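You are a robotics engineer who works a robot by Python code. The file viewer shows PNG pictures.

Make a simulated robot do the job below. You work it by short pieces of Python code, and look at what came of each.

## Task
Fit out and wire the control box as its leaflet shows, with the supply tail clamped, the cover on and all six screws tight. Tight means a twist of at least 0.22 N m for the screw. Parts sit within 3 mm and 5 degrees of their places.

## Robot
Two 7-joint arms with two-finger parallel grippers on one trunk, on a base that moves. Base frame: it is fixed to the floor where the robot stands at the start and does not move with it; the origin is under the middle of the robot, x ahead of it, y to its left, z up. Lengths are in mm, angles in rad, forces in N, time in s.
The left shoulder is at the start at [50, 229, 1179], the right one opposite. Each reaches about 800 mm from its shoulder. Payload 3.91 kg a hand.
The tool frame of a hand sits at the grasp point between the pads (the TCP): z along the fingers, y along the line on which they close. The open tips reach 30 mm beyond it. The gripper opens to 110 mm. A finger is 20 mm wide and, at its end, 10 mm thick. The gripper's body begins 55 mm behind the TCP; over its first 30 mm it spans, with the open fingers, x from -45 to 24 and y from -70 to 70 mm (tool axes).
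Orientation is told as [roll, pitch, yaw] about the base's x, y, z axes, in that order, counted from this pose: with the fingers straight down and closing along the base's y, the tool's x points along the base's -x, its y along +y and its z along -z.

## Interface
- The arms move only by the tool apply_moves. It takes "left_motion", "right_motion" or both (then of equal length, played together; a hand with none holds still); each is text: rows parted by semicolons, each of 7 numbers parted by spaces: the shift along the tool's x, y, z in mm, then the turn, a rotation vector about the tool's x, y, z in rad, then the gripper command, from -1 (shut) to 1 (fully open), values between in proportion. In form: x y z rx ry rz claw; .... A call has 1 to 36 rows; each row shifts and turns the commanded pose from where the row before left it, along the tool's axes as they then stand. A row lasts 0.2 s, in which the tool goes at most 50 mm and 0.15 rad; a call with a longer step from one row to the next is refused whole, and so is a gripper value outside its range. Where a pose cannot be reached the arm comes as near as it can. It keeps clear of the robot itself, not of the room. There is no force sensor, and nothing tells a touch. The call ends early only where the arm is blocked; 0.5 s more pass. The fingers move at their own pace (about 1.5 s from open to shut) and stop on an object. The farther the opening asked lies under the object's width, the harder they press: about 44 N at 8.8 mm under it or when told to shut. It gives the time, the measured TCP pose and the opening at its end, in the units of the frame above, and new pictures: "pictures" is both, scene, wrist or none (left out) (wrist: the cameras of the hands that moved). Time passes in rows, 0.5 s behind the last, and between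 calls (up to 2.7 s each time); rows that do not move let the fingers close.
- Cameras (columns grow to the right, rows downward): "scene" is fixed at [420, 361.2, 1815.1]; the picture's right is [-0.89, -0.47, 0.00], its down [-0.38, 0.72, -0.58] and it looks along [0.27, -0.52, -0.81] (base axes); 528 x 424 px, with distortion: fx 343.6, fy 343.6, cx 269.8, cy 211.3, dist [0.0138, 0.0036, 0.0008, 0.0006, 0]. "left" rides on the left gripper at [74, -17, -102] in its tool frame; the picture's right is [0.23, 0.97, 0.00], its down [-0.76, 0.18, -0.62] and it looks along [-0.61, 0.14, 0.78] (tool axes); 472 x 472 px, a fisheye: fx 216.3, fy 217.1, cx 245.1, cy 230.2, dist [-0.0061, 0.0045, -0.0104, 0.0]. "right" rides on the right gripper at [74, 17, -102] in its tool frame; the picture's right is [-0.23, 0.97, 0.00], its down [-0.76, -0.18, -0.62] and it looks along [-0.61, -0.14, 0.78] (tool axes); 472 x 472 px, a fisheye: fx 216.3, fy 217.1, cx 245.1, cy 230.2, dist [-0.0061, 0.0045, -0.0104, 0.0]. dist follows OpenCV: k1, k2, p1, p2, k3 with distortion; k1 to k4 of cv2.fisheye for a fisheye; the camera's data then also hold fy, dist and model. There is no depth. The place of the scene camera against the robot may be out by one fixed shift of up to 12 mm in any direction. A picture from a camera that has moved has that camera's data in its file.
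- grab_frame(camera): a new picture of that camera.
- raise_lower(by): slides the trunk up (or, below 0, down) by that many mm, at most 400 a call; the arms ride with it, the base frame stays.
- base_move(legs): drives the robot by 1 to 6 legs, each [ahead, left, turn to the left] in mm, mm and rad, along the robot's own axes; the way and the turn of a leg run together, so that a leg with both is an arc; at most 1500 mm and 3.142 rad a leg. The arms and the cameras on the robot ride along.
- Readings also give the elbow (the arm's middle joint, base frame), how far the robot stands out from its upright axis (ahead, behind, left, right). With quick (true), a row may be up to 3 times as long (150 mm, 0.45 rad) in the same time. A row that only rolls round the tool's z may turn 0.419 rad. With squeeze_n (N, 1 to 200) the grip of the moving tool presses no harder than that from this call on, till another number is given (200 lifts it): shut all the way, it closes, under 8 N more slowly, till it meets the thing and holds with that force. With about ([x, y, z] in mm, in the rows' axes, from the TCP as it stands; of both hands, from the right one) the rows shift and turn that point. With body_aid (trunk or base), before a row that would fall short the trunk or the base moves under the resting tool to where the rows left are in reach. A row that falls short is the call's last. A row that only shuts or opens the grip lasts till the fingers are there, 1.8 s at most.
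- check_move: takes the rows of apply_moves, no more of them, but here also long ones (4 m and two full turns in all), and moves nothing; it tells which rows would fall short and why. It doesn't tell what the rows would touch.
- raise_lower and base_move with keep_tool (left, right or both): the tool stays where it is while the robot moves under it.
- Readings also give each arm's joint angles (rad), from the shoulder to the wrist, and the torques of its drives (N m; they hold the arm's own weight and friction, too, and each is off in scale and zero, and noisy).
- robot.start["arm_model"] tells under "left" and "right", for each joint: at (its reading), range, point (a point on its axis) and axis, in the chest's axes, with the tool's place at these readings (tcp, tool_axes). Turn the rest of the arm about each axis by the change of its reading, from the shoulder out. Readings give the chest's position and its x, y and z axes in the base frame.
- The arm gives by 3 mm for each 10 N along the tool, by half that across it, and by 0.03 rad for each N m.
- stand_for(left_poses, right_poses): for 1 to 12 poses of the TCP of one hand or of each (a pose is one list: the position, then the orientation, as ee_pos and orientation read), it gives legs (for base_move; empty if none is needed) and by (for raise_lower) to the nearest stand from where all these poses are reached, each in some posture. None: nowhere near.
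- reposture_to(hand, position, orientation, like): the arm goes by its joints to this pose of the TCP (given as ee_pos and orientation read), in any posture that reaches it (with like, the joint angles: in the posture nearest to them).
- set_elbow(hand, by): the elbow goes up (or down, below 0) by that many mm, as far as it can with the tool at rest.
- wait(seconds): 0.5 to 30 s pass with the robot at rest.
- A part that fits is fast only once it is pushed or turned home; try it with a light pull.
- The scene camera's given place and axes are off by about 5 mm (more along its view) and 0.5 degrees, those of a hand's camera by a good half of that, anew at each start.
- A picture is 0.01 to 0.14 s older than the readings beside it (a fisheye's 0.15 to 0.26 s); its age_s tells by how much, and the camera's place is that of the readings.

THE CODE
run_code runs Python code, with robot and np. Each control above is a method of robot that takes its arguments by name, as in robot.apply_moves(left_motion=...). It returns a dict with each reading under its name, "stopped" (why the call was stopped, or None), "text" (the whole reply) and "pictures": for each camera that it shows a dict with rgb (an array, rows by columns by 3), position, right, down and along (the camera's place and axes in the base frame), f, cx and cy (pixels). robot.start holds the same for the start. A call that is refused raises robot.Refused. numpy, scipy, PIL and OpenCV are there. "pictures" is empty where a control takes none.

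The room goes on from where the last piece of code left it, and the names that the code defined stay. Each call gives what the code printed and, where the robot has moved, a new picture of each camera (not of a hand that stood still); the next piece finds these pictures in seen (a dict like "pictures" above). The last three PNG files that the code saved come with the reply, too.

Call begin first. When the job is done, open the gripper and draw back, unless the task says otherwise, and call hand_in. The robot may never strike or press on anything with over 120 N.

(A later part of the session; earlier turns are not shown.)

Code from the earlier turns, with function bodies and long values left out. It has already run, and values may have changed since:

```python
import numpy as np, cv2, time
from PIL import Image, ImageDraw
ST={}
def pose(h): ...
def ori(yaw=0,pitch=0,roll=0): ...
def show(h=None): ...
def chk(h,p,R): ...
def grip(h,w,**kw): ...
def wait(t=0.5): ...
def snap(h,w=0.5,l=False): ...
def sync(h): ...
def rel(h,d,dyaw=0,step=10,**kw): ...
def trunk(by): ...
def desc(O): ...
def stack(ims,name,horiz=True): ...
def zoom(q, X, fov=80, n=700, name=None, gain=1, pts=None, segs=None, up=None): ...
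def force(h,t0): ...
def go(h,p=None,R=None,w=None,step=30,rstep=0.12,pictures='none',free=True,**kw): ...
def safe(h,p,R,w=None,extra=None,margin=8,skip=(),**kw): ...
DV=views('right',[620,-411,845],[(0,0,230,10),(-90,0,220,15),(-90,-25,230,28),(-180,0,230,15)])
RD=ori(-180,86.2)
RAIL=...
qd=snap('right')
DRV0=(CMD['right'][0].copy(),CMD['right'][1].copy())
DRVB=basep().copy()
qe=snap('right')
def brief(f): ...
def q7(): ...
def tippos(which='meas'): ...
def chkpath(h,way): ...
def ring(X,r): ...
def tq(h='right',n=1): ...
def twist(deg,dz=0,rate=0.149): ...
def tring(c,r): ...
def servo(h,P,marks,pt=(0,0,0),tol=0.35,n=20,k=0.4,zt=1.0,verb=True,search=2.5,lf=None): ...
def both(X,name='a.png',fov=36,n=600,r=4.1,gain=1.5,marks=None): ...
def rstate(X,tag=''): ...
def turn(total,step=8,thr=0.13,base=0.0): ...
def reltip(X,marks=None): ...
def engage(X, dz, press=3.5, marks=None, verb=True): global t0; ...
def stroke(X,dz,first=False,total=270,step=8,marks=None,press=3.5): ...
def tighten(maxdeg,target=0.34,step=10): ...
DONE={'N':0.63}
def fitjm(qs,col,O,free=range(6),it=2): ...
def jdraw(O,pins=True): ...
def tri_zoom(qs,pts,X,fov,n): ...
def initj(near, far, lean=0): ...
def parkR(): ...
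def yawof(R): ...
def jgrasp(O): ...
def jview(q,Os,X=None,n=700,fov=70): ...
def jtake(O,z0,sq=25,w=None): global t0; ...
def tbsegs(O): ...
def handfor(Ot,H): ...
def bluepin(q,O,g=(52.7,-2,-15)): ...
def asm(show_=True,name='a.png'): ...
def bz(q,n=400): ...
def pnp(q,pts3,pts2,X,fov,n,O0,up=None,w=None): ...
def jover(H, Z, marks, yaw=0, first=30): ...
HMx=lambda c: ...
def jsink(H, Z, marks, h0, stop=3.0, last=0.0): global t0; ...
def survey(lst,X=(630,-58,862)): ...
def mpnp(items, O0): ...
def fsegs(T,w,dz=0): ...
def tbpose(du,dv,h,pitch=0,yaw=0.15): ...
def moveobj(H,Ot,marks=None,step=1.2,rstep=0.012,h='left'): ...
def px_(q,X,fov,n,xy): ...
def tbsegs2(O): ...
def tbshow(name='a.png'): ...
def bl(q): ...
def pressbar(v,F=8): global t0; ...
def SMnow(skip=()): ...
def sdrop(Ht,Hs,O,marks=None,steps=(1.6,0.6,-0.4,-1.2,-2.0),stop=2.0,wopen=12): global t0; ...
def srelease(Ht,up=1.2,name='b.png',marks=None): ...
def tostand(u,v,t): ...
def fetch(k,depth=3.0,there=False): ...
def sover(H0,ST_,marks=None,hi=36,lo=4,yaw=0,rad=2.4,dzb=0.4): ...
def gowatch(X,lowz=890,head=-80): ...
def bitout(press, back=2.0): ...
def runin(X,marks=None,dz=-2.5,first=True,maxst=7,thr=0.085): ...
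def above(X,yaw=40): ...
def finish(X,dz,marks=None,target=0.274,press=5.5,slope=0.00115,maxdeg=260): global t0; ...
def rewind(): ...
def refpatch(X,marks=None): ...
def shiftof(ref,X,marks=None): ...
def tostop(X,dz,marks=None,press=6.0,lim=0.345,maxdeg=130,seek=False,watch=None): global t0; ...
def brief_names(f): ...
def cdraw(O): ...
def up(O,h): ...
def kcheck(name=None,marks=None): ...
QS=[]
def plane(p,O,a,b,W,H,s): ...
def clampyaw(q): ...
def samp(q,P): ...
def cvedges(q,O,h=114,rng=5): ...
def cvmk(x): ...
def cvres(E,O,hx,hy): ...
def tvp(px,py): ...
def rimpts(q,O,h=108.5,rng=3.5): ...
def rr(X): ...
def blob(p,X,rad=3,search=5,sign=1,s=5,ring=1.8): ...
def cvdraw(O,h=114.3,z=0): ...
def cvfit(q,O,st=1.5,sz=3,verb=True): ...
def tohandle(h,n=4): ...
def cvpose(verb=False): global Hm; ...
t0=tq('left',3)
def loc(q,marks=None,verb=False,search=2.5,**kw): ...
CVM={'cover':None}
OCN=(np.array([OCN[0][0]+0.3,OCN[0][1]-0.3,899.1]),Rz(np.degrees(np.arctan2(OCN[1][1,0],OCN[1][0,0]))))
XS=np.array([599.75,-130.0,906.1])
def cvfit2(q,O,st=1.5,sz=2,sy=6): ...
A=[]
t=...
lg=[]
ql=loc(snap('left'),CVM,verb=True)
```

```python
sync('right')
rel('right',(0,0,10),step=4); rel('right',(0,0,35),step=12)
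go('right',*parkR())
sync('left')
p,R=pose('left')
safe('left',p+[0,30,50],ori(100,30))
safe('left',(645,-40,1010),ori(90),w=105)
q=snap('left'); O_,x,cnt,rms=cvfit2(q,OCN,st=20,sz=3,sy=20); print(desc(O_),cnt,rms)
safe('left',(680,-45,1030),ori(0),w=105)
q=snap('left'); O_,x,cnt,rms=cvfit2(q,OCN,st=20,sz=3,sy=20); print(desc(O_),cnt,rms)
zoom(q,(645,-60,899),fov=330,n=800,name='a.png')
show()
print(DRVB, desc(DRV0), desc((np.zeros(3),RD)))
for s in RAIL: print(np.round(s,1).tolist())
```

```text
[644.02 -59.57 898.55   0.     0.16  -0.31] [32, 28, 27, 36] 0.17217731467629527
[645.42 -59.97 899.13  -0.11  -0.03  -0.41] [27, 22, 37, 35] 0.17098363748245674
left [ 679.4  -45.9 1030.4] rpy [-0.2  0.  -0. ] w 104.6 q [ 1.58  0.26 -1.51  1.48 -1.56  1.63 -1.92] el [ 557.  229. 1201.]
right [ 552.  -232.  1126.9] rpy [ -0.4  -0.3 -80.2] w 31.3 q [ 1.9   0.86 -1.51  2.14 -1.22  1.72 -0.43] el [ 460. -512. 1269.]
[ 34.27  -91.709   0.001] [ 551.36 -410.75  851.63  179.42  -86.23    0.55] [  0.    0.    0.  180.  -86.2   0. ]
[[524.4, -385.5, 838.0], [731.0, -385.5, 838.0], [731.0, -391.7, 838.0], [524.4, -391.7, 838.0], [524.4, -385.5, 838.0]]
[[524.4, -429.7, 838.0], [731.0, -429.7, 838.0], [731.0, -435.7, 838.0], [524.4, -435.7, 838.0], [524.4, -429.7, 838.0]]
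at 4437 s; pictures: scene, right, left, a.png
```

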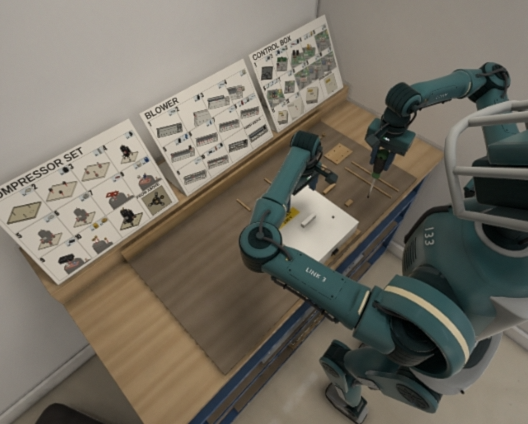

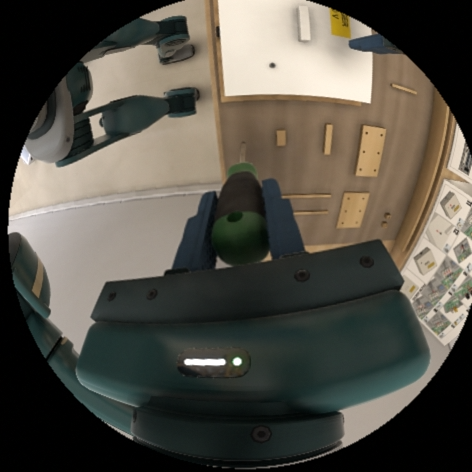

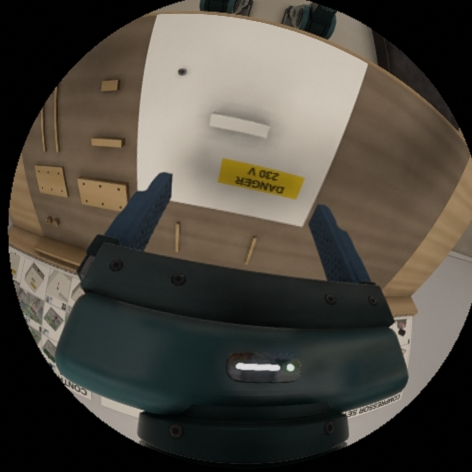

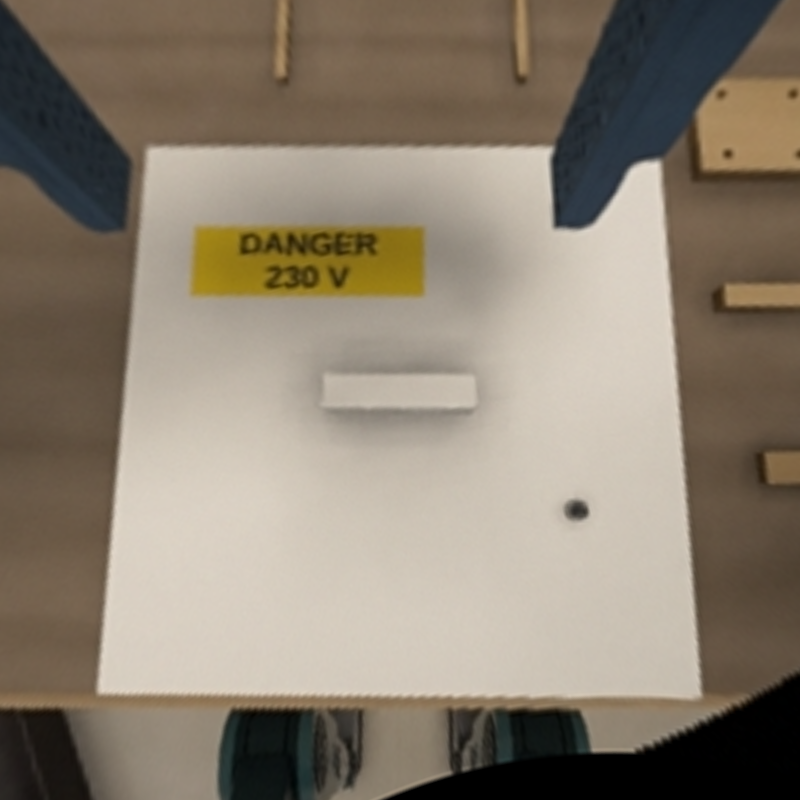

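```python
tostand(36,-91,0)
show()
way=[((430,-350,1100),ori(-130)),((430,-350,1100),ori(-180)),((450,-380,1100),ori(-180,30)),((470,-400,1080),ori(-180,60)),((520,-410,996),RD)]
print(chkpath('right',way))
```

```text
base [ 40.982 -90.414   0.008] [426.0, 295.0, 556.0, 512.0]
left [ 417.6  158.1 1065.9] rpy [-0.2  0.   0.2] w 104.6 q [ 1.66  1.08 -1.44  2.11 -1.43  1.72 -2.1 ] el [ 250.  404. 1207.]
right [ 389.5 -261.6 1127.2] rpy [ -0.3  -0.3 -80. ] w 31.3 q [ 1.91  0.86 -1.5   2.13 -1.2   1.73 -0.43] el [ 295. -544. 1264.]
right hand would fall short: row 17 (row 17: joint 4, 5 at its end (1 is at the shoulder); short by 6.0 mm and 0.035 rad; another posture of the arm reaches the last pose; with body_aid the robot looks for a place from which the rows are in reach)
at 4441 s; pictures: scene, right, left
```

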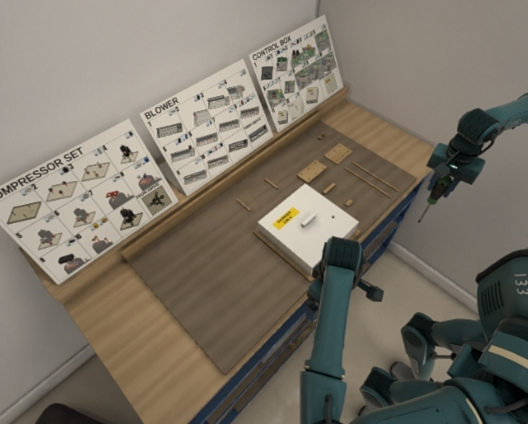

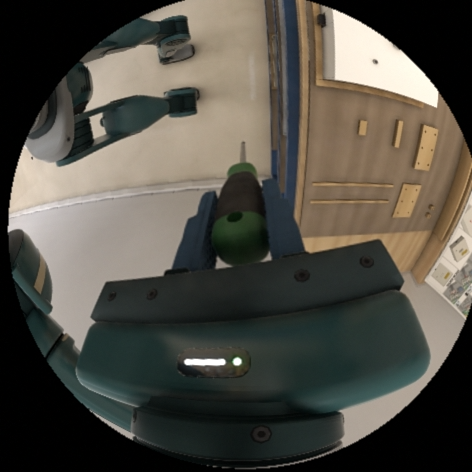

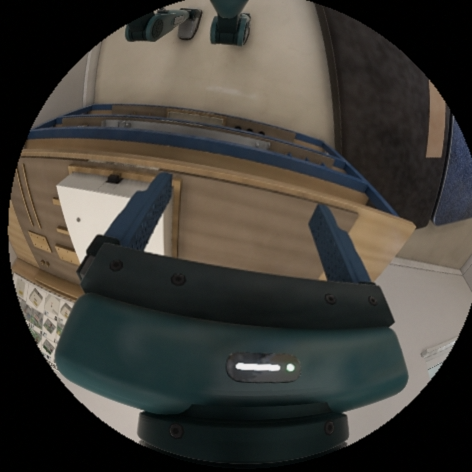

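```python
W={}
W['a']=[((430,-350,1100),ori(-130)),((430,-350,1100),ori(-180)),((470,-380,1080),ori(-180,30)),((520,-400,1040),ori(-180,60)),((550,-410,980),RD)]
W['b']=[((430,-350,1090),ori(-130)),((440,-350,1080),ori(-180)),((490,-380,1050),ori(-180,30)),((540,-400,1000),ori(-180,60)),((560,-410,950),RD)]
W['c']=[((430,-350,1100),ori(-130)),((430,-350,1100),ori(-180)),((450,-380,1100),ori(-180,30)),((500,-400,1060),ori(-180,60)),((551,-410,996),RD)]
for k,w in W.items():
    print(k,chkpath('right',w)[:200]); print('  ',chkpath('right',w+[((551,-410.6,930),RD)])[:200])
print(robot.start['arm_model']['right']['range'])
```

```text
a right hand would fall short: row 17 (row 17: joint 5 at its end (1 is at the shoulder); short by 10.0 mm and 0.07 rad; another posture of the arm reaches the last pose; with body_aid the robot looks f
   right hand would fall short: row 17 (row 17: joint 5 at its end (1 is at the shoulder); short by 10.0 mm and 0.07 rad; another posture of the arm reaches the last pose; with body_aid the robot looks f
b right hand would fall short: row 17 (row 17: joint 5 at its end (1 is at the shoulder); short by 12.0 mm and 0.105 rad; another posture of the arm reaches the last pose; with body_aid the robot looks 
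   right hand would fall short: row 17 (row 17: joint 5 at its end (1 is at the shoulder); short by 12.0 mm and 0.105 rad; another posture of the arm reaches the last pose; with body_aid the robot looks 
c right hand would fall short: row 17 (row 17: joint 5 at its end (1 is at the shoulder); short by 7.0 mm and 0.052 rad; another posture of the arm reaches the last pose; with body_aid the robot looks f
   right hand would fall short: row 17 (row 17: joint 5 at its end (1 is at the shoulder); short by 7.0 mm and 0.052 rad; another posture of the arm reaches the last pose; with body_aid the robot looks f
[[-1.15192, 2.96706], [-0.40143, 2.56563], [-2.56563, 2.56563], [0.03491, 2.51327], [-2.86234, 2.86234], [-2.00713, 2.00713], [-3.00197, 3.00197]]
at 4441 s; pictures: scene
```

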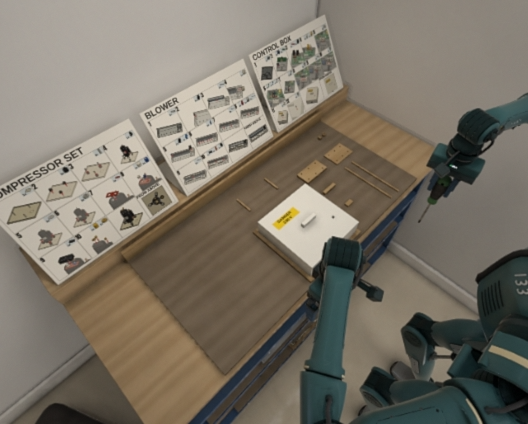

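```python
way=[((430,-350,1100),ori(-130)),((430,-350,1100),ori(-180)),((455,-380,1100),ori(-180,30)),((490,-400,1070),ori(-180,55))]
c_=chkpath('right',way); print(c_)
if c_.startswith('every'):
    for p_,R_ in way: go('right',p_,R_)
show('right'); print(tippos())
```

```text
every row is in reach
right [ 488.8 -399.6 1069.1] rpy [ -0.1  54.9 179.9] w 31.3 q [ 1.69  1.48 -1.74  2.41 -2.47  1.03  1.2 ] el [ 138. -629. 1191.]
[ 635.542 -398.611  964.918]
at 4447 s; pictures: scene, right
```

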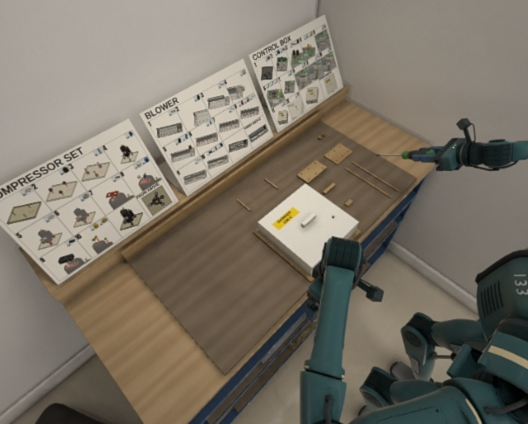

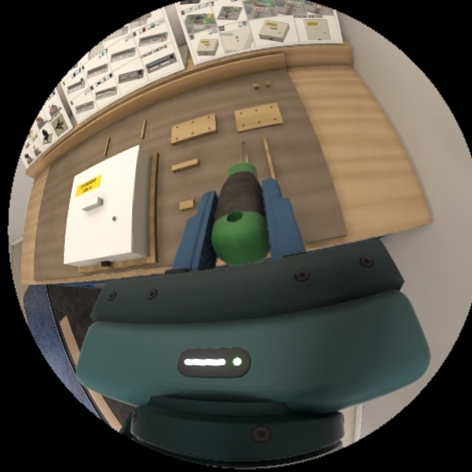

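```python
r_=robot.set_elbow(hand='right',by=-130); print(r_['stopped'])
wait(0.5); sync('right'); show('right')
way=[((520,-410,1030),ori(-180,72)),((551,-410.6,990),RD)]
print(chkpath('right',way)); print(chkpath('right',way+[((551,-410.6,925),RD)]))
```

```text
None
right [ 489.2 -398.3 1069.7] rpy [  -0.1   54.9 -179.9] w 31.3 q [ 0.24  1.14 -0.12  2.41 -2.48  1.31  0.83] el [ 142. -602. 1068.]
every row is in reach
every row is in reach
at 4451 s; pictures: scene
```

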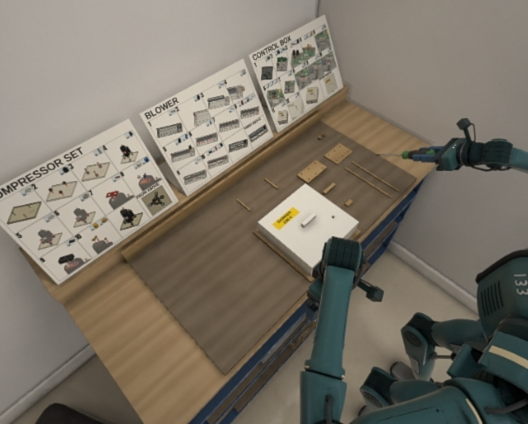

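```python
for p_,R_ in way: go('right',p_,R_,step=20)
go('right',(549.5,-410.6,940),RD,step=15)
show(); print(tippos(), ST['chest position'] if 'chest position' in ST else '')
q=snap('right')
zoom(q,(630,-410,838),fov=260,n=800,segs=RAIL+[np.array([[500,-520,832.],[500,-300,832.]])],name='a.png',gain=1.1)
```

```text
left [ 417.5  158.  1065.5] rpy [-0.2  0.   0.1] w 104.6 q [ 1.66  1.08 -1.45  2.11 -1.43  1.72 -2.1 ] el [ 247.  403. 1208.]
right [ 549.7 -412.9  939.6] rpy [   2.1   86.3 -178.1] w 31.3 q [-0.13  0.13  0.22  1.96 -2.58  0.39 -0.38] el [  71. -365.  884.]
[ 729.3   -412.381  927.331] [10.4, -98.4, 1189.9]
at 4455 s; pictures: scene, right, a.png
```

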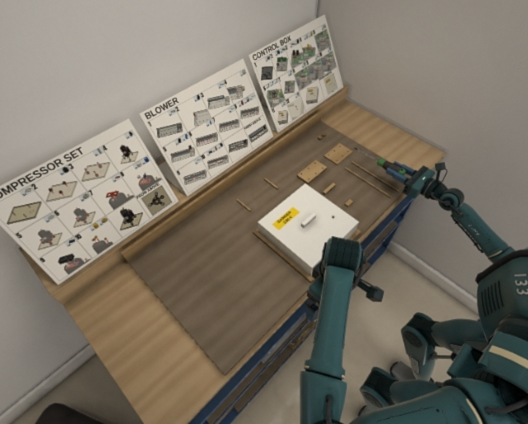

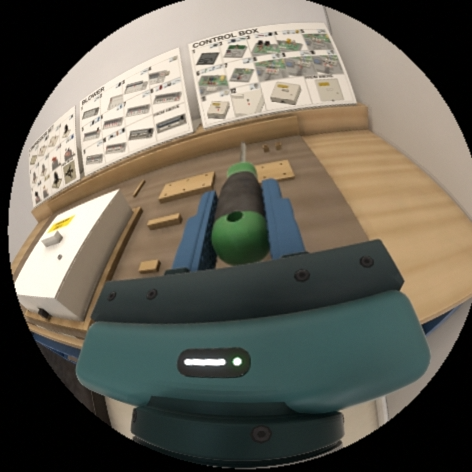

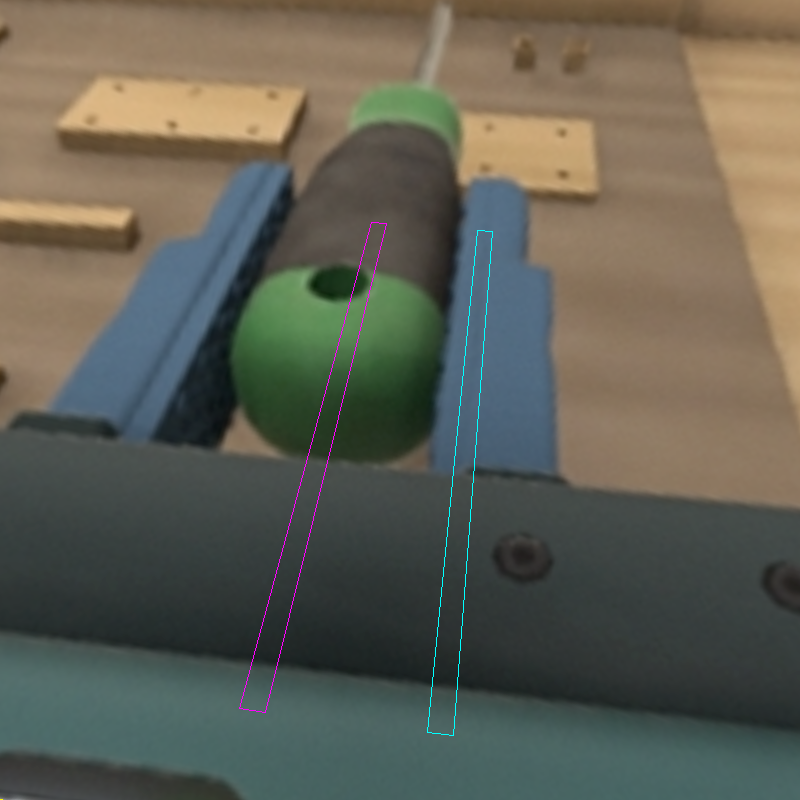

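```python
found=[]
def scan(n,v,d=0):
    if isinstance(v,dict) and 'rgb' in v and 'position' in v:
        if v.get('cam')=='right' and 'tool' in v: found.append((n,v))
    elif d<2 and isinstance(v,(list,tuple)) and len(v)<60:
        for i,x in enumerate(v): scan(f'{n}[{i}]',x,d+1)
    elif d<2 and isinstance(v,dict) and len(v)<60:
        for k,x in v.items(): scan(f'{n}[{k}]',x,d+1)
for n,v in list(globals().items()):
    if n not in('found','__builtins__'): scan(n,v)
for n,v in found: print(n,np.round(v['tool'][0]),v['w'],np.round(v['tool'][1][:,2],2))
import glob,os
print([(f,int(os.path.getmtime(f))%100000) for f in glob.glob('*.png')][:60])
```

```text
02 -0.99]
SV[4] [ 740. -270.  946.] 110.1 [ 0.08  0.03 -1.  ]
SV[5] [682. -71. 960.] 110.1 [-0. -0. -1.]
CAL[right][0] [682. -71. 960.] 110.1 [-0. -0. -1.]
CAL[right][1] [600. -78. 963.] 110.1 [ 0.01 -0.   -1.  ]
CAL[right][2] [663. -88. 952.] 110.1 [-0.26 -0.   -0.97]
CAL[right][3] [530. -74. 966.] 110.1 [ 0.34  0.01 -0.94]
CAL[right][4] [617. -45. 971.] 110.1 [-0.12 -0.32 -0.94]
CAL[right][5] [ 575. -112.  967.] 110.1 [ 0.24  0.24 -0.94]
CAL[right][6] [ 595. -101.  964.] 110.1 [ 0.  0. -1.]
CAL[right][7] [611.  -2. 993.] 110.1 [-0.   -0.26 -0.97]
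CAL[right][8] [608. -97. 969.] 110.1 [-0.13  0.12 -0.98]
CAL[right][9] [586. -79. 959.] 110.1 [ 0. -0. -1.]
CAL[right][10] [533. -51. 977.] 110.1 [ 0.26 -0.17 -0.95]
CAL[right][11] [597. -72. 967.] 110.1 [-0. -0. -1.]
C[0] [682. -71. 960.] 110.1 [-0. -0. -1.]
C[1] [600. -78. 963.] 110.1 [ 0.01 -0.   -1.  ]
C[2] [663. -88. 952.] 110.1 [-0.26 -0.   -0.97]
C[3] [530. -74. 966.] 110.1 [ 0.34  0.01 -0.94]
C[4] [617. -45. 971.] 110.1 [-0.12 -0.32 -0.94]
C[5] [ 575. -112.  967.] 110.1 [ 0.24  0.24 -0.94]
C[6] [ 595. -101.  964.] 110.1 [ 0.  0. -1.]
C[7] [611.  -2. 993.] 110.1 [-0.   -0.26 -0.97]
C[8] [608. -97. 969.] 110.1 [-0.13  0.12 -0.98]
C[9] [586. -79. 959.] 110.1 [ 0. -0. -1.]
C[10] [533. -51. 977.] 110.1 [ 0.26 -0.17 -0.95]
C[11] [597. -72. 967.] 110.1 [-0. -0. -1.]
FP[right][0] [ 500. -302. 1051.] 110.1 [-0.58  0.   -0.82]
FP[right][1] [ 500. -302. 1051.] 85.0 [-0.58  0.   -0.82]
FP[right][2] [ 500. -302. 1051.] 59.9 [-0.58  0.   -0.82]
FP[right][3] [ 500. -302. 1051.] 40.1 [-0.58  0.   -0.82]
FP[right][4] [ 500. -302. 1051.] 19.9 [-0.58  0.   -0.82]
FP[right][5] [ 500. -302. 1051.] 0.0 [-0.58  0.   -0.82]
VW[0] [682. -71. 960.] 110.1 [-0. -0. -1.]
VW[1] [600. -78. 963.] 110.1 [ 0.01 -0.   -1.  ]
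VW[2] [663. -88. 952.] 110.1 [-0.26 -0.   -0.97]
VW[3] [530. -74. 966.] 110.1 [ 0.34  0.01 -0.94]
VW[4] [617. -45. 971.] 110.1 [-0.12 -0.32 -0.94]
VW[5] [ 575. -112.  967.] 110.1 [ 0.24  0.24 -0.94]
VW[6] [ 595. -101.  964.] 110.1 [ 0.  0. -1.]
VW[7] [611.  -2. 993.] 110.1 [-0.   -0.26 -0.97]
VW[8] [608. -97. 969.] 110.1 [-0.13  0.12 -0.98]
VW[9] [586. -79. 959.] 110.1 [ 0. -0. -1.]
VW[10] [533. -51. 977.] 110.1 [ 0.26 -0.17 -0.95]
VW[11] [597. -72. 967.] 110.1 [-0. -0. -1.]
BV[0] [682. -71. 960.] 110.1 [-0. -0. -1.]
BV[1] [600. -78. 963.] 110.1 [ 0.01 -0.   -1.  ]
BV[2] [663. -88. 952.] 110.1 [-0.26 -0.   -0.97]
BV[3] [530. -74. 966.] 110.1 [ 0.34  0.01 -0.94]
BV[4] [617. -45. 971.] 110.1 [-0.12 -0.32 -0.94]
BV[5] [ 575. -112.  967.] 110.1 [ 0.24  0.24 -0.94]
BV[6] [ 595. -101.  964.] 110.1 [ 0.  0. -1.]
BV[7] [611.  -2. 993.] 110.1 [-0.   -0.26 -0.97]
BV[8] [608. -97. 969.] 110.1 [-0.13  0.12 -0.98]
BV[9] [586. -79. 959.] 110.1 [ 0. -0. -1.]
BV[10] [533. -51. 977.] 110.1 [ 0.26 -0.17 -0.95]
BV[11] [597. -72. 967.] 110.1 [-0. -0. -1.]
qd [ 552. -411.  851.] 55.6 [ 1.    0.   -0.07]
TV[0] [ 687. -491.  932.] 109.9 [ 0.    0.01 -1.  ]
TV[1] [ 659. -482.  932.] 109.9 [ 0. -0. -1.]
TV[2] [ 650. -471.  934.] 109.9 [-0. -0. -1.]
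TV[3] [ 620. -492.  939.] 109.9 [ 0.  0. -1.]
FV[0] [757. -14. 932.] 109.9 [ 0. -0. -1.]
FV[1] [666. -72. 932.] 109.9 [ 0.  0. -1.]
FV[2] [624.  15. 936.] 109.9 [ 0. -0. -1.]
OV[0] [639.   2. 933.] 109.9 [ 0.5  -0.   -0.87]
OV[1] [599.   4. 934.] 109.9 [ 0.77 -0.   -0.64]
UV[0] [ 881. -461.  916.] 60.0 [ 0.39 -0.14 -0.91]
UV[1] [ 899. -489.  905.] 60.0 [ 0.06 -0.06 -1.  ]
UV[2] [ 912. -500.  906.] 60.0 [-0. -0. -1.]
UV[3] [ 912. -441.  904.] 60.0 [ 0.   -0.34 -0.94]
UV[4] [ 880. -460.  914.] 60.0 [ 0. -0. -1.]
RA[0] [ 763. -225.  949.] 100.1 [-0.  0. -1.]
RA[1] [ 730. -208.  934.] 100.1 [ 0.  0. -1.]
RA[2] [ 728. -218.  940.] 100.1 [ 0.  0. -1.]
RB[0] [822.   6. 962.] 100.1 [-0.  0. -1.]
RB[1] [832.  35. 958.] 100.1 [-0.  0. -1.]
RB[2] [813.  18. 956.] 100.1 [ 0.09  0.02 -1.  ]
YV[0] [908. -31. 944.] 69.9 [ 0.19 -0.07 -0.98]
YV[1] [894.  21. 920.] 69.9 [ 0.21 -0.37 -0.9 ]
TBV[0] [ 873. -117.  943.] 100.2 [-0. -0. -1.]
TBV[1] [757. -94. 922.] 100.2 [ 0.34  0.01 -0.94]
TBV[2] [ 812. -101.  932.] 100.2 [-0.01 -0.   -1.  ]
TBV[3] [805. -98. 936.] 100.2 [ 0.  0. -1.]
TBV[4] [866. -96. 923.] 100.2 [-0.26 -0.05 -0.97]
TBV2[0] [ 873. -117.  943.] 100.2 [-0. -0. -1.]
TBV2[1] [757. -94. 922.] 100.2 [ 0.34  0.01 -0.94]
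TBV2[2] [ 812. -101.  932.] 100.2 [-0.01 -0.   -1.  ]
TBV2[3] [805. -98. 936.] 100.2 [ 0.  0. -1.]
TBV2[4] [866. -96. 923.] 100.2 [-0.26 -0.05 -0.97]
QT[0] [ 873. -117.  943.] 100.2 [-0. -0. -1.]
QT[1] [757. -94. 922.] 100.2 [ 0.34  0.01 -0.94]
QT[2] [ 812. -101.  932.] 100.2 [-0.01 -0.   -1.  ]
QT[3] [805. -98. 936.] 100.2 [ 0.  0. -1.]
QT[4] [866. -96. 923.] 100.2 [-0.26 -0.05 -0.97]
NV[0] [676. -77. 950.] 99.5 [-0.  0. -1.]
NV[1] [632. -63. 954.] 99.5 [ 0. -0. -1.]
NV[2] [592. -64. 960.] 99.5 [ 0.26  0.   -0.97]
NV[3] [637. -84. 957.] 99.5 [ 0. -0. -1.]
NV[4] [615. -82. 957.] 99.5 [ 0. -0. -1.]
NV[5] [609. -59. 956.] 99.5 [-0.  0. -1.]
NV2[0] [676. -77. 950.] 99.5 [-0.  0. -1.]
NV2[1] [632. -63. 954.] 99.5 [ 0. -0. -1.]
NV2[2] [592. -64. 960.] 99.5 [ 0.26  0.   -0.97]
NV2[3] [637. -84. 957.] 99.5 [ 0. -0. -1.]
NV2[4] [615. -82. 957.] 99.5 [ 0. -0. -1.]
NV2[5] [609. -59. 956.] 99.5 [-0.  0. -1.]
JV[0] [ 799. -333.  945.] 99.5 [ 0.  0. -1.]
JV[1] [ 815. -217.  910.] 99.5 [ 0.   -0.5  -0.87]
JV[2] [ 800. -282.  940.] 99.5 [-0. -0. -1.]
JV[3] [ 816. -285.  940.] 99.5 [-0. -0. -1.]
JV[4] [ 749. -279.  915.] 99.5 [ 0.42 -0.   -0.91]
JW[0] [675.  31. 906.] 99.6 [-0.   -0.52 -0.86]
JW[1] [743. -73. 920.] 99.6 [-0.42  0.01 -0.91]
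JW[2] [ 681. -161.  895.] 100.5 [-0.15  0.57 -0.81]
CV[0] [ 859. -452.  895.] 100.7 [ 0.67 -0.   -0.74]
CV[1] [ 798. -431.  894.] 100.7 [ 0.67  0.   -0.74]
qy [ 860. -310.  951.] 79.6 [ 0.08 -0.03 -1.  ]
YW[0] [ 895. -283.  953.] 80.0 [ 0.13 -0.04 -0.99]
YW[1] [ 901. -291.  952.] 80.0 [-0.   -0.01 -1.  ]
YW[2] [ 879. -297.  958.] 80.0 [ 0. -0. -1.]
GV[0] [609. -68. 952.] 100.7 [ 0. -0. -1.]
GV[1] [559. -68. 956.] 100.7 [ 0.  0. -1.]
GV[2] [568.  -0. 949.] 100.7 [-0.01 -0.34 -0.94]
GV[3] [551. -60. 955.] 100.7 [-0.  0. -1.]
allv[0] [609. -68. 952.] 100.7 [ 0. -0. -1.]
allv[1] [559. -68. 956.] 100.7 [ 0.  0. -1.]
allv[2] [568.  -0. 949.] 100.7 [-0.01 -0.34 -0.94]
allv[3] [551. -60. 955.] 100.7 [-0.  0. -1.]
allv[4] [676. -77. 950.] 99.5 [-0.  0. -1.]
allv[5] [632. -63. 954.] 99.5 [ 0. -0. -1.]
allv[6] [592. -64. 960.] 99.5 [ 0.26  0.   -0.97]
allv[7] [637. -84. 957.] 99.5 [ 0. -0. -1.]
allv[8] [615. -82. 957.] 99.5 [ 0. -0. -1.]
allv[9] [609. -59. 956.] 99.5 [-0.  0. -1.]
allv[10] [682. -71. 960.] 110.1 [-0. -0. -1.]
allv[11] [600. -78. 963.] 110.1 [ 0.01 -0.   -1.  ]
allv[12] [663. -88. 952.] 110.1 [-0.26 -0.   -0.97]
allv[13] [530. -74. 966.] 110.1 [ 0.34  0.01 -0.94]
allv[14] [617. -45. 971.] 110.1 [-0.12 -0.32 -0.94]
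allv[15] [ 575. -112.  967.] 110.1 [ 0.24  0.24 -0.94]
allv[16] [ 595. -101.  964.] 110.1 [ 0.  0. -1.]
allv[17] [611.  -2. 993.] 110.1 [-0.   -0.26 -0.97]
allv[18] [608. -97. 969.] 110.1 [-0.13  0.12 -0.98]
allv[19] [586. -79. 959.] 110.1 [ 0. -0. -1.]
allv[20] [533. -51. 977.] 110.1 [ 0.26 -0.17 -0.95]
allv[21] [597. -72. 967.] 110.1 [-0. -0. -1.]
DV[0] [ 654. -419.  970.] 100.7 [-0.  0. -1.]
DV[1] [ 616. -430.  955.] 100.7 [-0. -0. -1.]
DV[2] [ 626. -338.  923.] 100.7 [ 0.   -0.42 -0.91]
DV[3] [ 604. -408.  965.] 100.7 [-0.  0. -1.]
SCV[0] [ 791. -430.  914.] 100.7 [-0.   -0.17 -0.99]
SCV[1] [ 777. -427.  912.] 100.7 [ 0.32 -0.12 -0.94]
Q6[0] [ 859. -452.  895.] 100.7 [ 0.67 -0.   -0.74]
Q6[1] [ 798. -431.  894.] 100.7 [ 0.67  0.   -0.74]
Q6[2] [ 791. -430.  914.] 100.7 [-0.   -0.17 -0.99]
Q6[3] [ 777. -427.  912.] 100.7 [ 0.32 -0.12 -0.94]
qc [ 491. -410.  858.] 59.6 [ 1.   -0.   -0.07]
qe [ 551. -412.  851.] 32.9 [ 1.    0.   -0.07]
qr [ 623.  -60. 1065.] 32.4 [-0. -0. -1.]
QS[0] [ 573.  -74. 1060.] 31.3 [ 0.  0. -1.]
QS[1] [ 576.  -73. 1058.] 31.3 [-0. -0. -1.]
QS[2] [ 575.  -76. 1057.] 31.3 [ 0.  0. -1.]
QS[3] [ 574.  -76. 1059.] 31.3 [ 0. -0. -1.]
q2_ [ 598. -132. 1095.] 31.3 [ 0. -0. -1.]
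[('a.png', 51639), ('c.png', 48983), ('b.png', 50271)]
at 4455 s; pictures: none, as the robot has not moved
```

```python
qn=snap('right')
def crop(q): return Image.fromarray(q['rgb'][120:290,170:320]).resize((450,510),Image.BICUBIC)
stack([crop(qd),crop(qe),crop(QS[0]),crop(qn)],'a.png')
zoom(DV[0],(620,-410,845),fov=260,n=700,name='b.png',segs=RAIL)
```

```text
at 4456 s; pictures: scene, a.png, b.png
```

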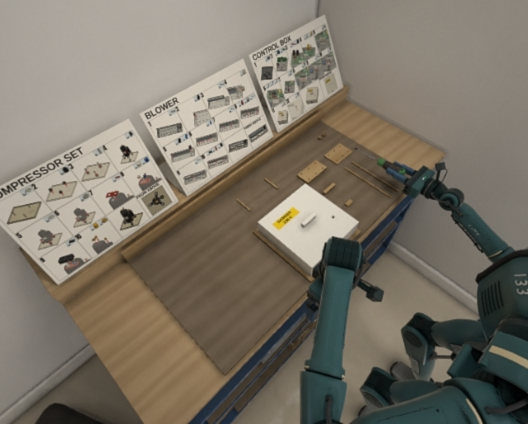

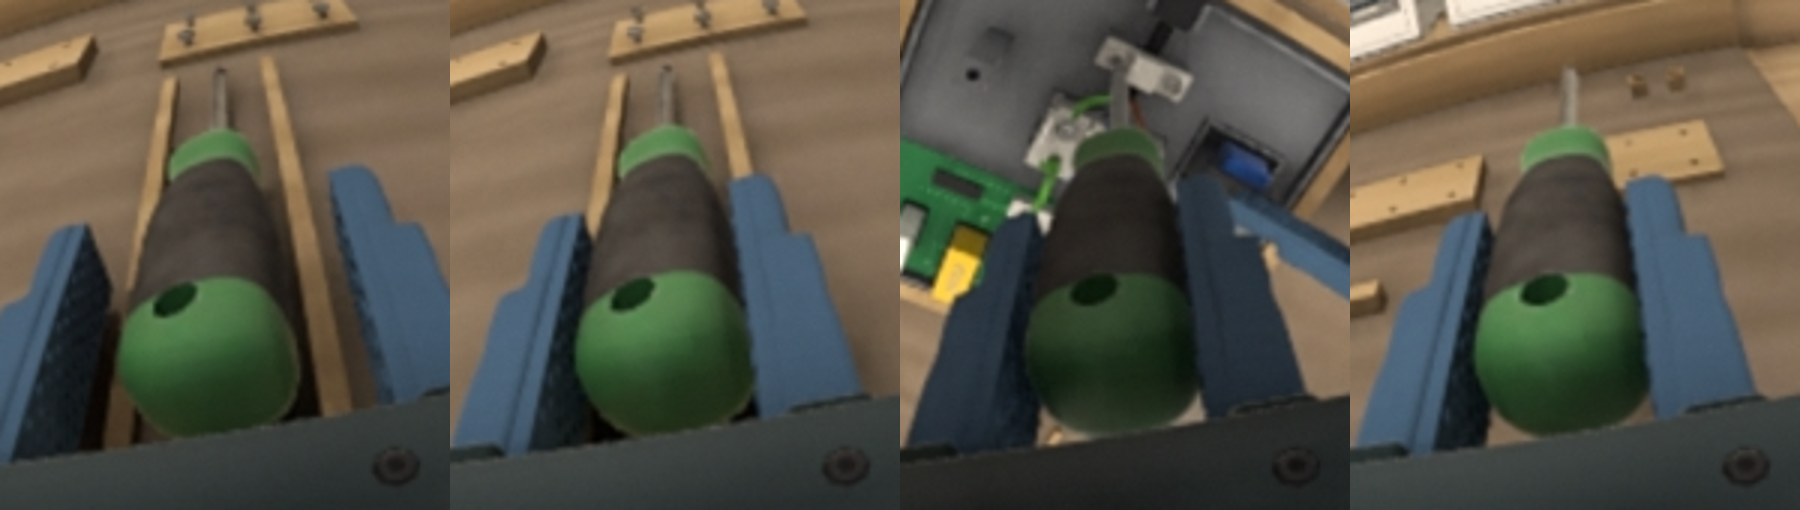

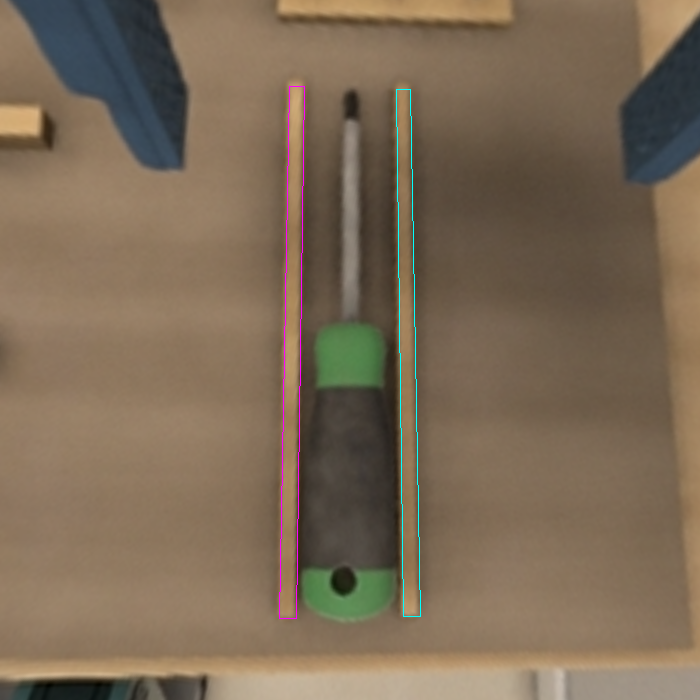

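```python
def fixto(P,n=3):
    for i in range(n):
        e=np.array(P)-pose('right')[0]
        if np.abs(e).max()<0.9: break
        rel('right',e*0.9,step=4)
    return pose('right')[0]
print(fixto((549.5,-410.7,940)))
t0=tq(n=3)
trunk(-45); print(pose('right')[0],force('right',t0).round(1))
trunk(-15); print(pose('right')[0],force('right',t0).round(1))
trunk(-10); print(pose('right')[0],force('right',t0).round(1))
trunk(-6); print(pose('right')[0],force('right',t0).round(1))
print(fixto((550,-410.7,863))); show('right'); print(tippos())
q=snap('right')
zoom(q,(660,-410,838),fov=200,n=700,segs=RAIL,name='a.png',gain=1.1,up=(0,0,1))
```

```text
[ 549.94  -410.573  939.8  ]
[ 547.883 -411.717  895.1  ] [ 0.  -0.1  0.2]
[ 547.625 -411.899  879.6  ] [ 0.3 -0.1  0.4]
[ 547.325 -410.214  869.7  ] [ 0.1 -0.   0.3]
[ 548.562 -411.198  863.9  ] [-1.2  0.2  0.4]
[ 550.995 -411.299  864.   ]
right [ 551.  -411.3  864. ] rpy [   1.8   86.2 -178.3] w 31.3 q [-0.12  0.12  0.22  1.96 -2.58  0.39 -0.39] el [  73. -363.  805.]
[ 730.555 -410.74   851.371]
at 4463 s; pictures: scene, right, left, a.png
```

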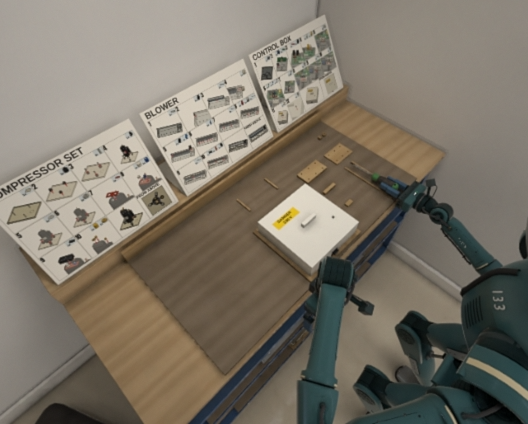

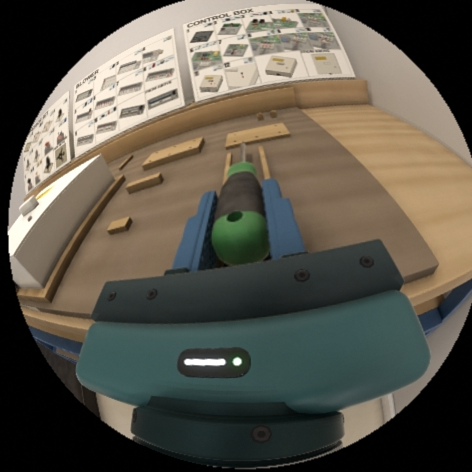

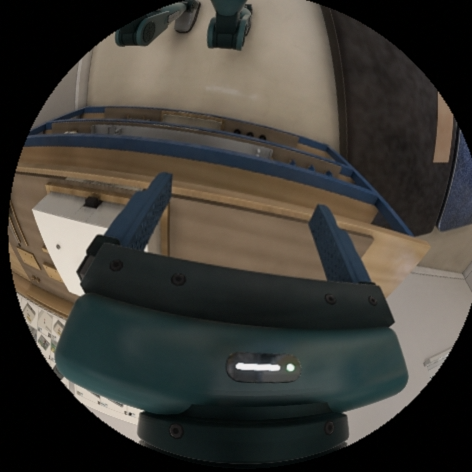

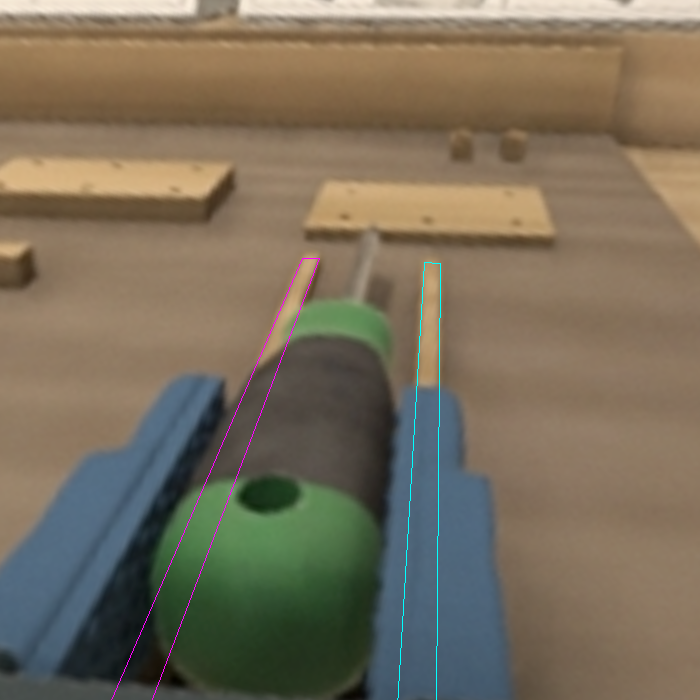

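```python
t0=tq(n=3)
for dz in (-4,-3,-2,-1.5,-1,-1,-1,-1,-1):
    trunk(dz); F=force('right',t0); z=pose('right')[0]; print(z.round(1),F.round(1))
    if F[2]>2.0 or np.hypot(F[0],F[1])>5 or z[2]<849.6: break
```

```text
[ 550.2 -410.   859.9] [-1.9  0.2  0.2]
[ 549.8 -410.9  857.2] [-0.9  0.2  0.1]
[ 550.6 -411.1  854.6] [0.4 0.  0.1]
[ 550.7 -410.7  853.8] [-1.1  0.3  0.1]
[ 550.  -411.3  852.8] [ 1.2 -0.   0. ]
[ 550.3 -411.2  850.9] [ 0.5 -0.1  0.3]
[ 550.2 -411.2  850.9] [-0.2 -0.1  2. ]
at 4468 s; pictures: scene, right, left
```

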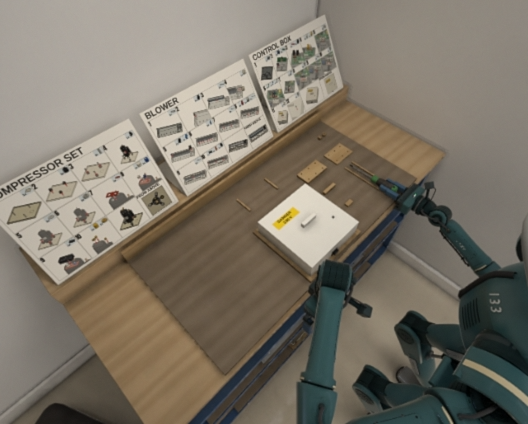

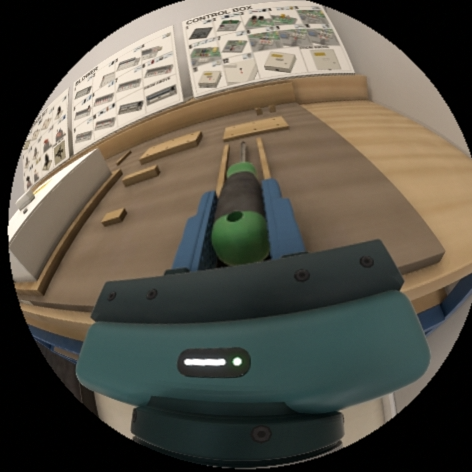

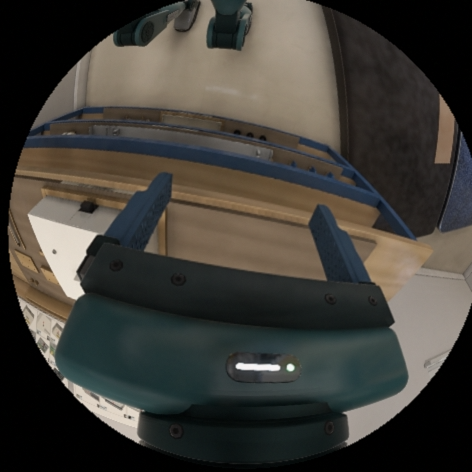

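```python
trunk(0.6)
grip('right',56); wait(0.8)
qr1=snap('right')
trunk(8); trunk(40); trunk(50)
sync('right')
c_=chk('right',(470,-410,980),RD); print(c_)
if c_.startswith('every'): go('right',(470,-410,980),RD,w=105,step=15)
show()
q=snap('right')
stack([crop(qd),crop(qr1)],'a.png')
zoom(q,(620,-410,840),fov=260,n=700,segs=RAIL,name='b.png',gain=1.1,up=(0,0,1))
```

```text
every row is in reach
left [ 416.4  156.9 1075. ] rpy [-0.2  0.   0.2] w 104.6 q [ 1.65  1.08 -1.44  2.11 -1.43  1.72 -2.1 ] el [ 248.  402. 1216.]
right [ 469.3 -410.8  978.8] rpy [ -2.9  85.8 177.1] w 104.7 q [-0.37  0.11  0.3   2.27 -2.55  0.46 -0.35] el [  -6. -363.  907.]
at 4477 s; pictures: scene, right, left, a.png, b.png
```

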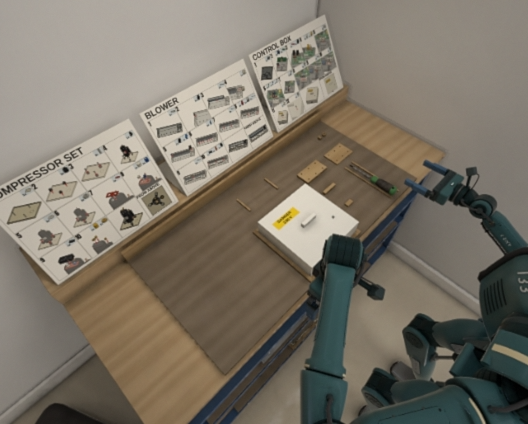

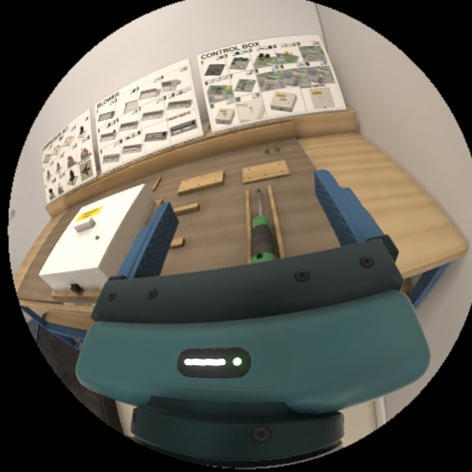

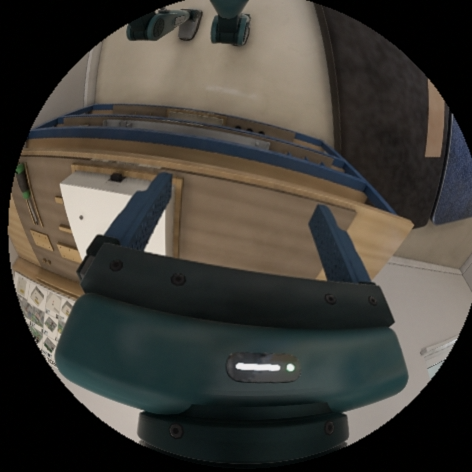

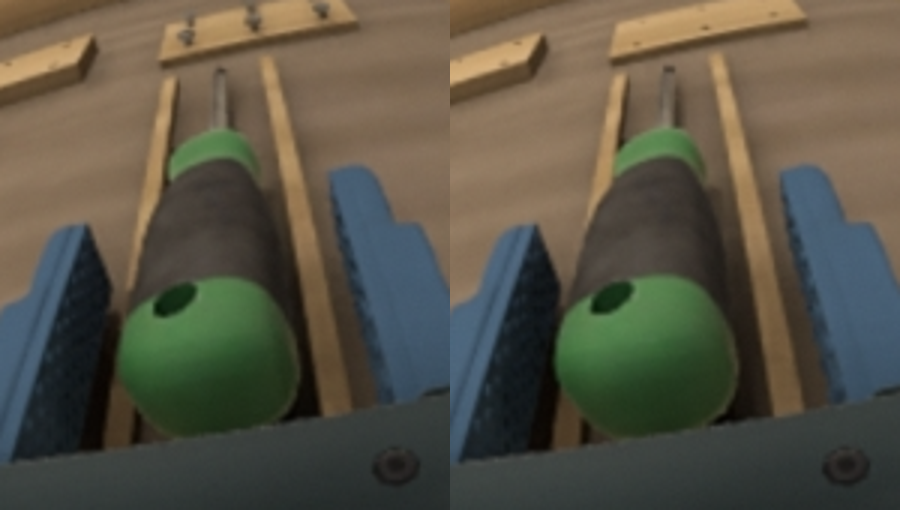

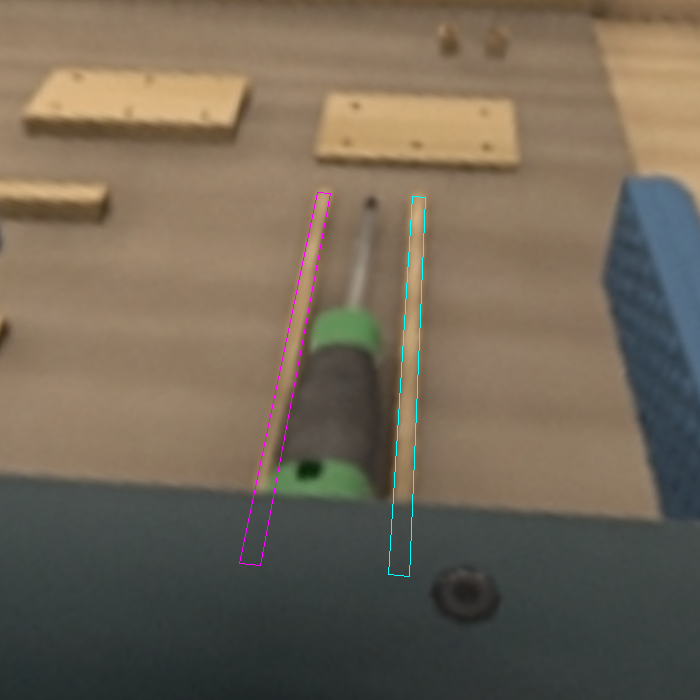

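```python
wait(3)
q=snap('right')
Image.fromarray(q['rgb'][25:145,185:350]).resize((1155,840),Image.BICUBIC).save('a.png')
s=robot.grab_frame(camera='scene'); im=s['pictures']['scene']['rgb']
s0=robot.start['pictures']['scene']['rgb']
stack([Image.fromarray(a[90:330,110:460]).resize((875,600),Image.BICUBIC) for a in (s0,im)],'b.png')
zoom(q,(600,-100,865),fov=300,n=800,up=(0,0,1),name='c.png')
print(DONE)
```

```text
{'N': np.float64(0.36), 'G': np.float64(0.4), 'B': 0.37, 'cR': 0.38, 'cL': 0.42, 'cover': 0.44}
at 4481 s; pictures: scene, a.png, b.png, c.png
```

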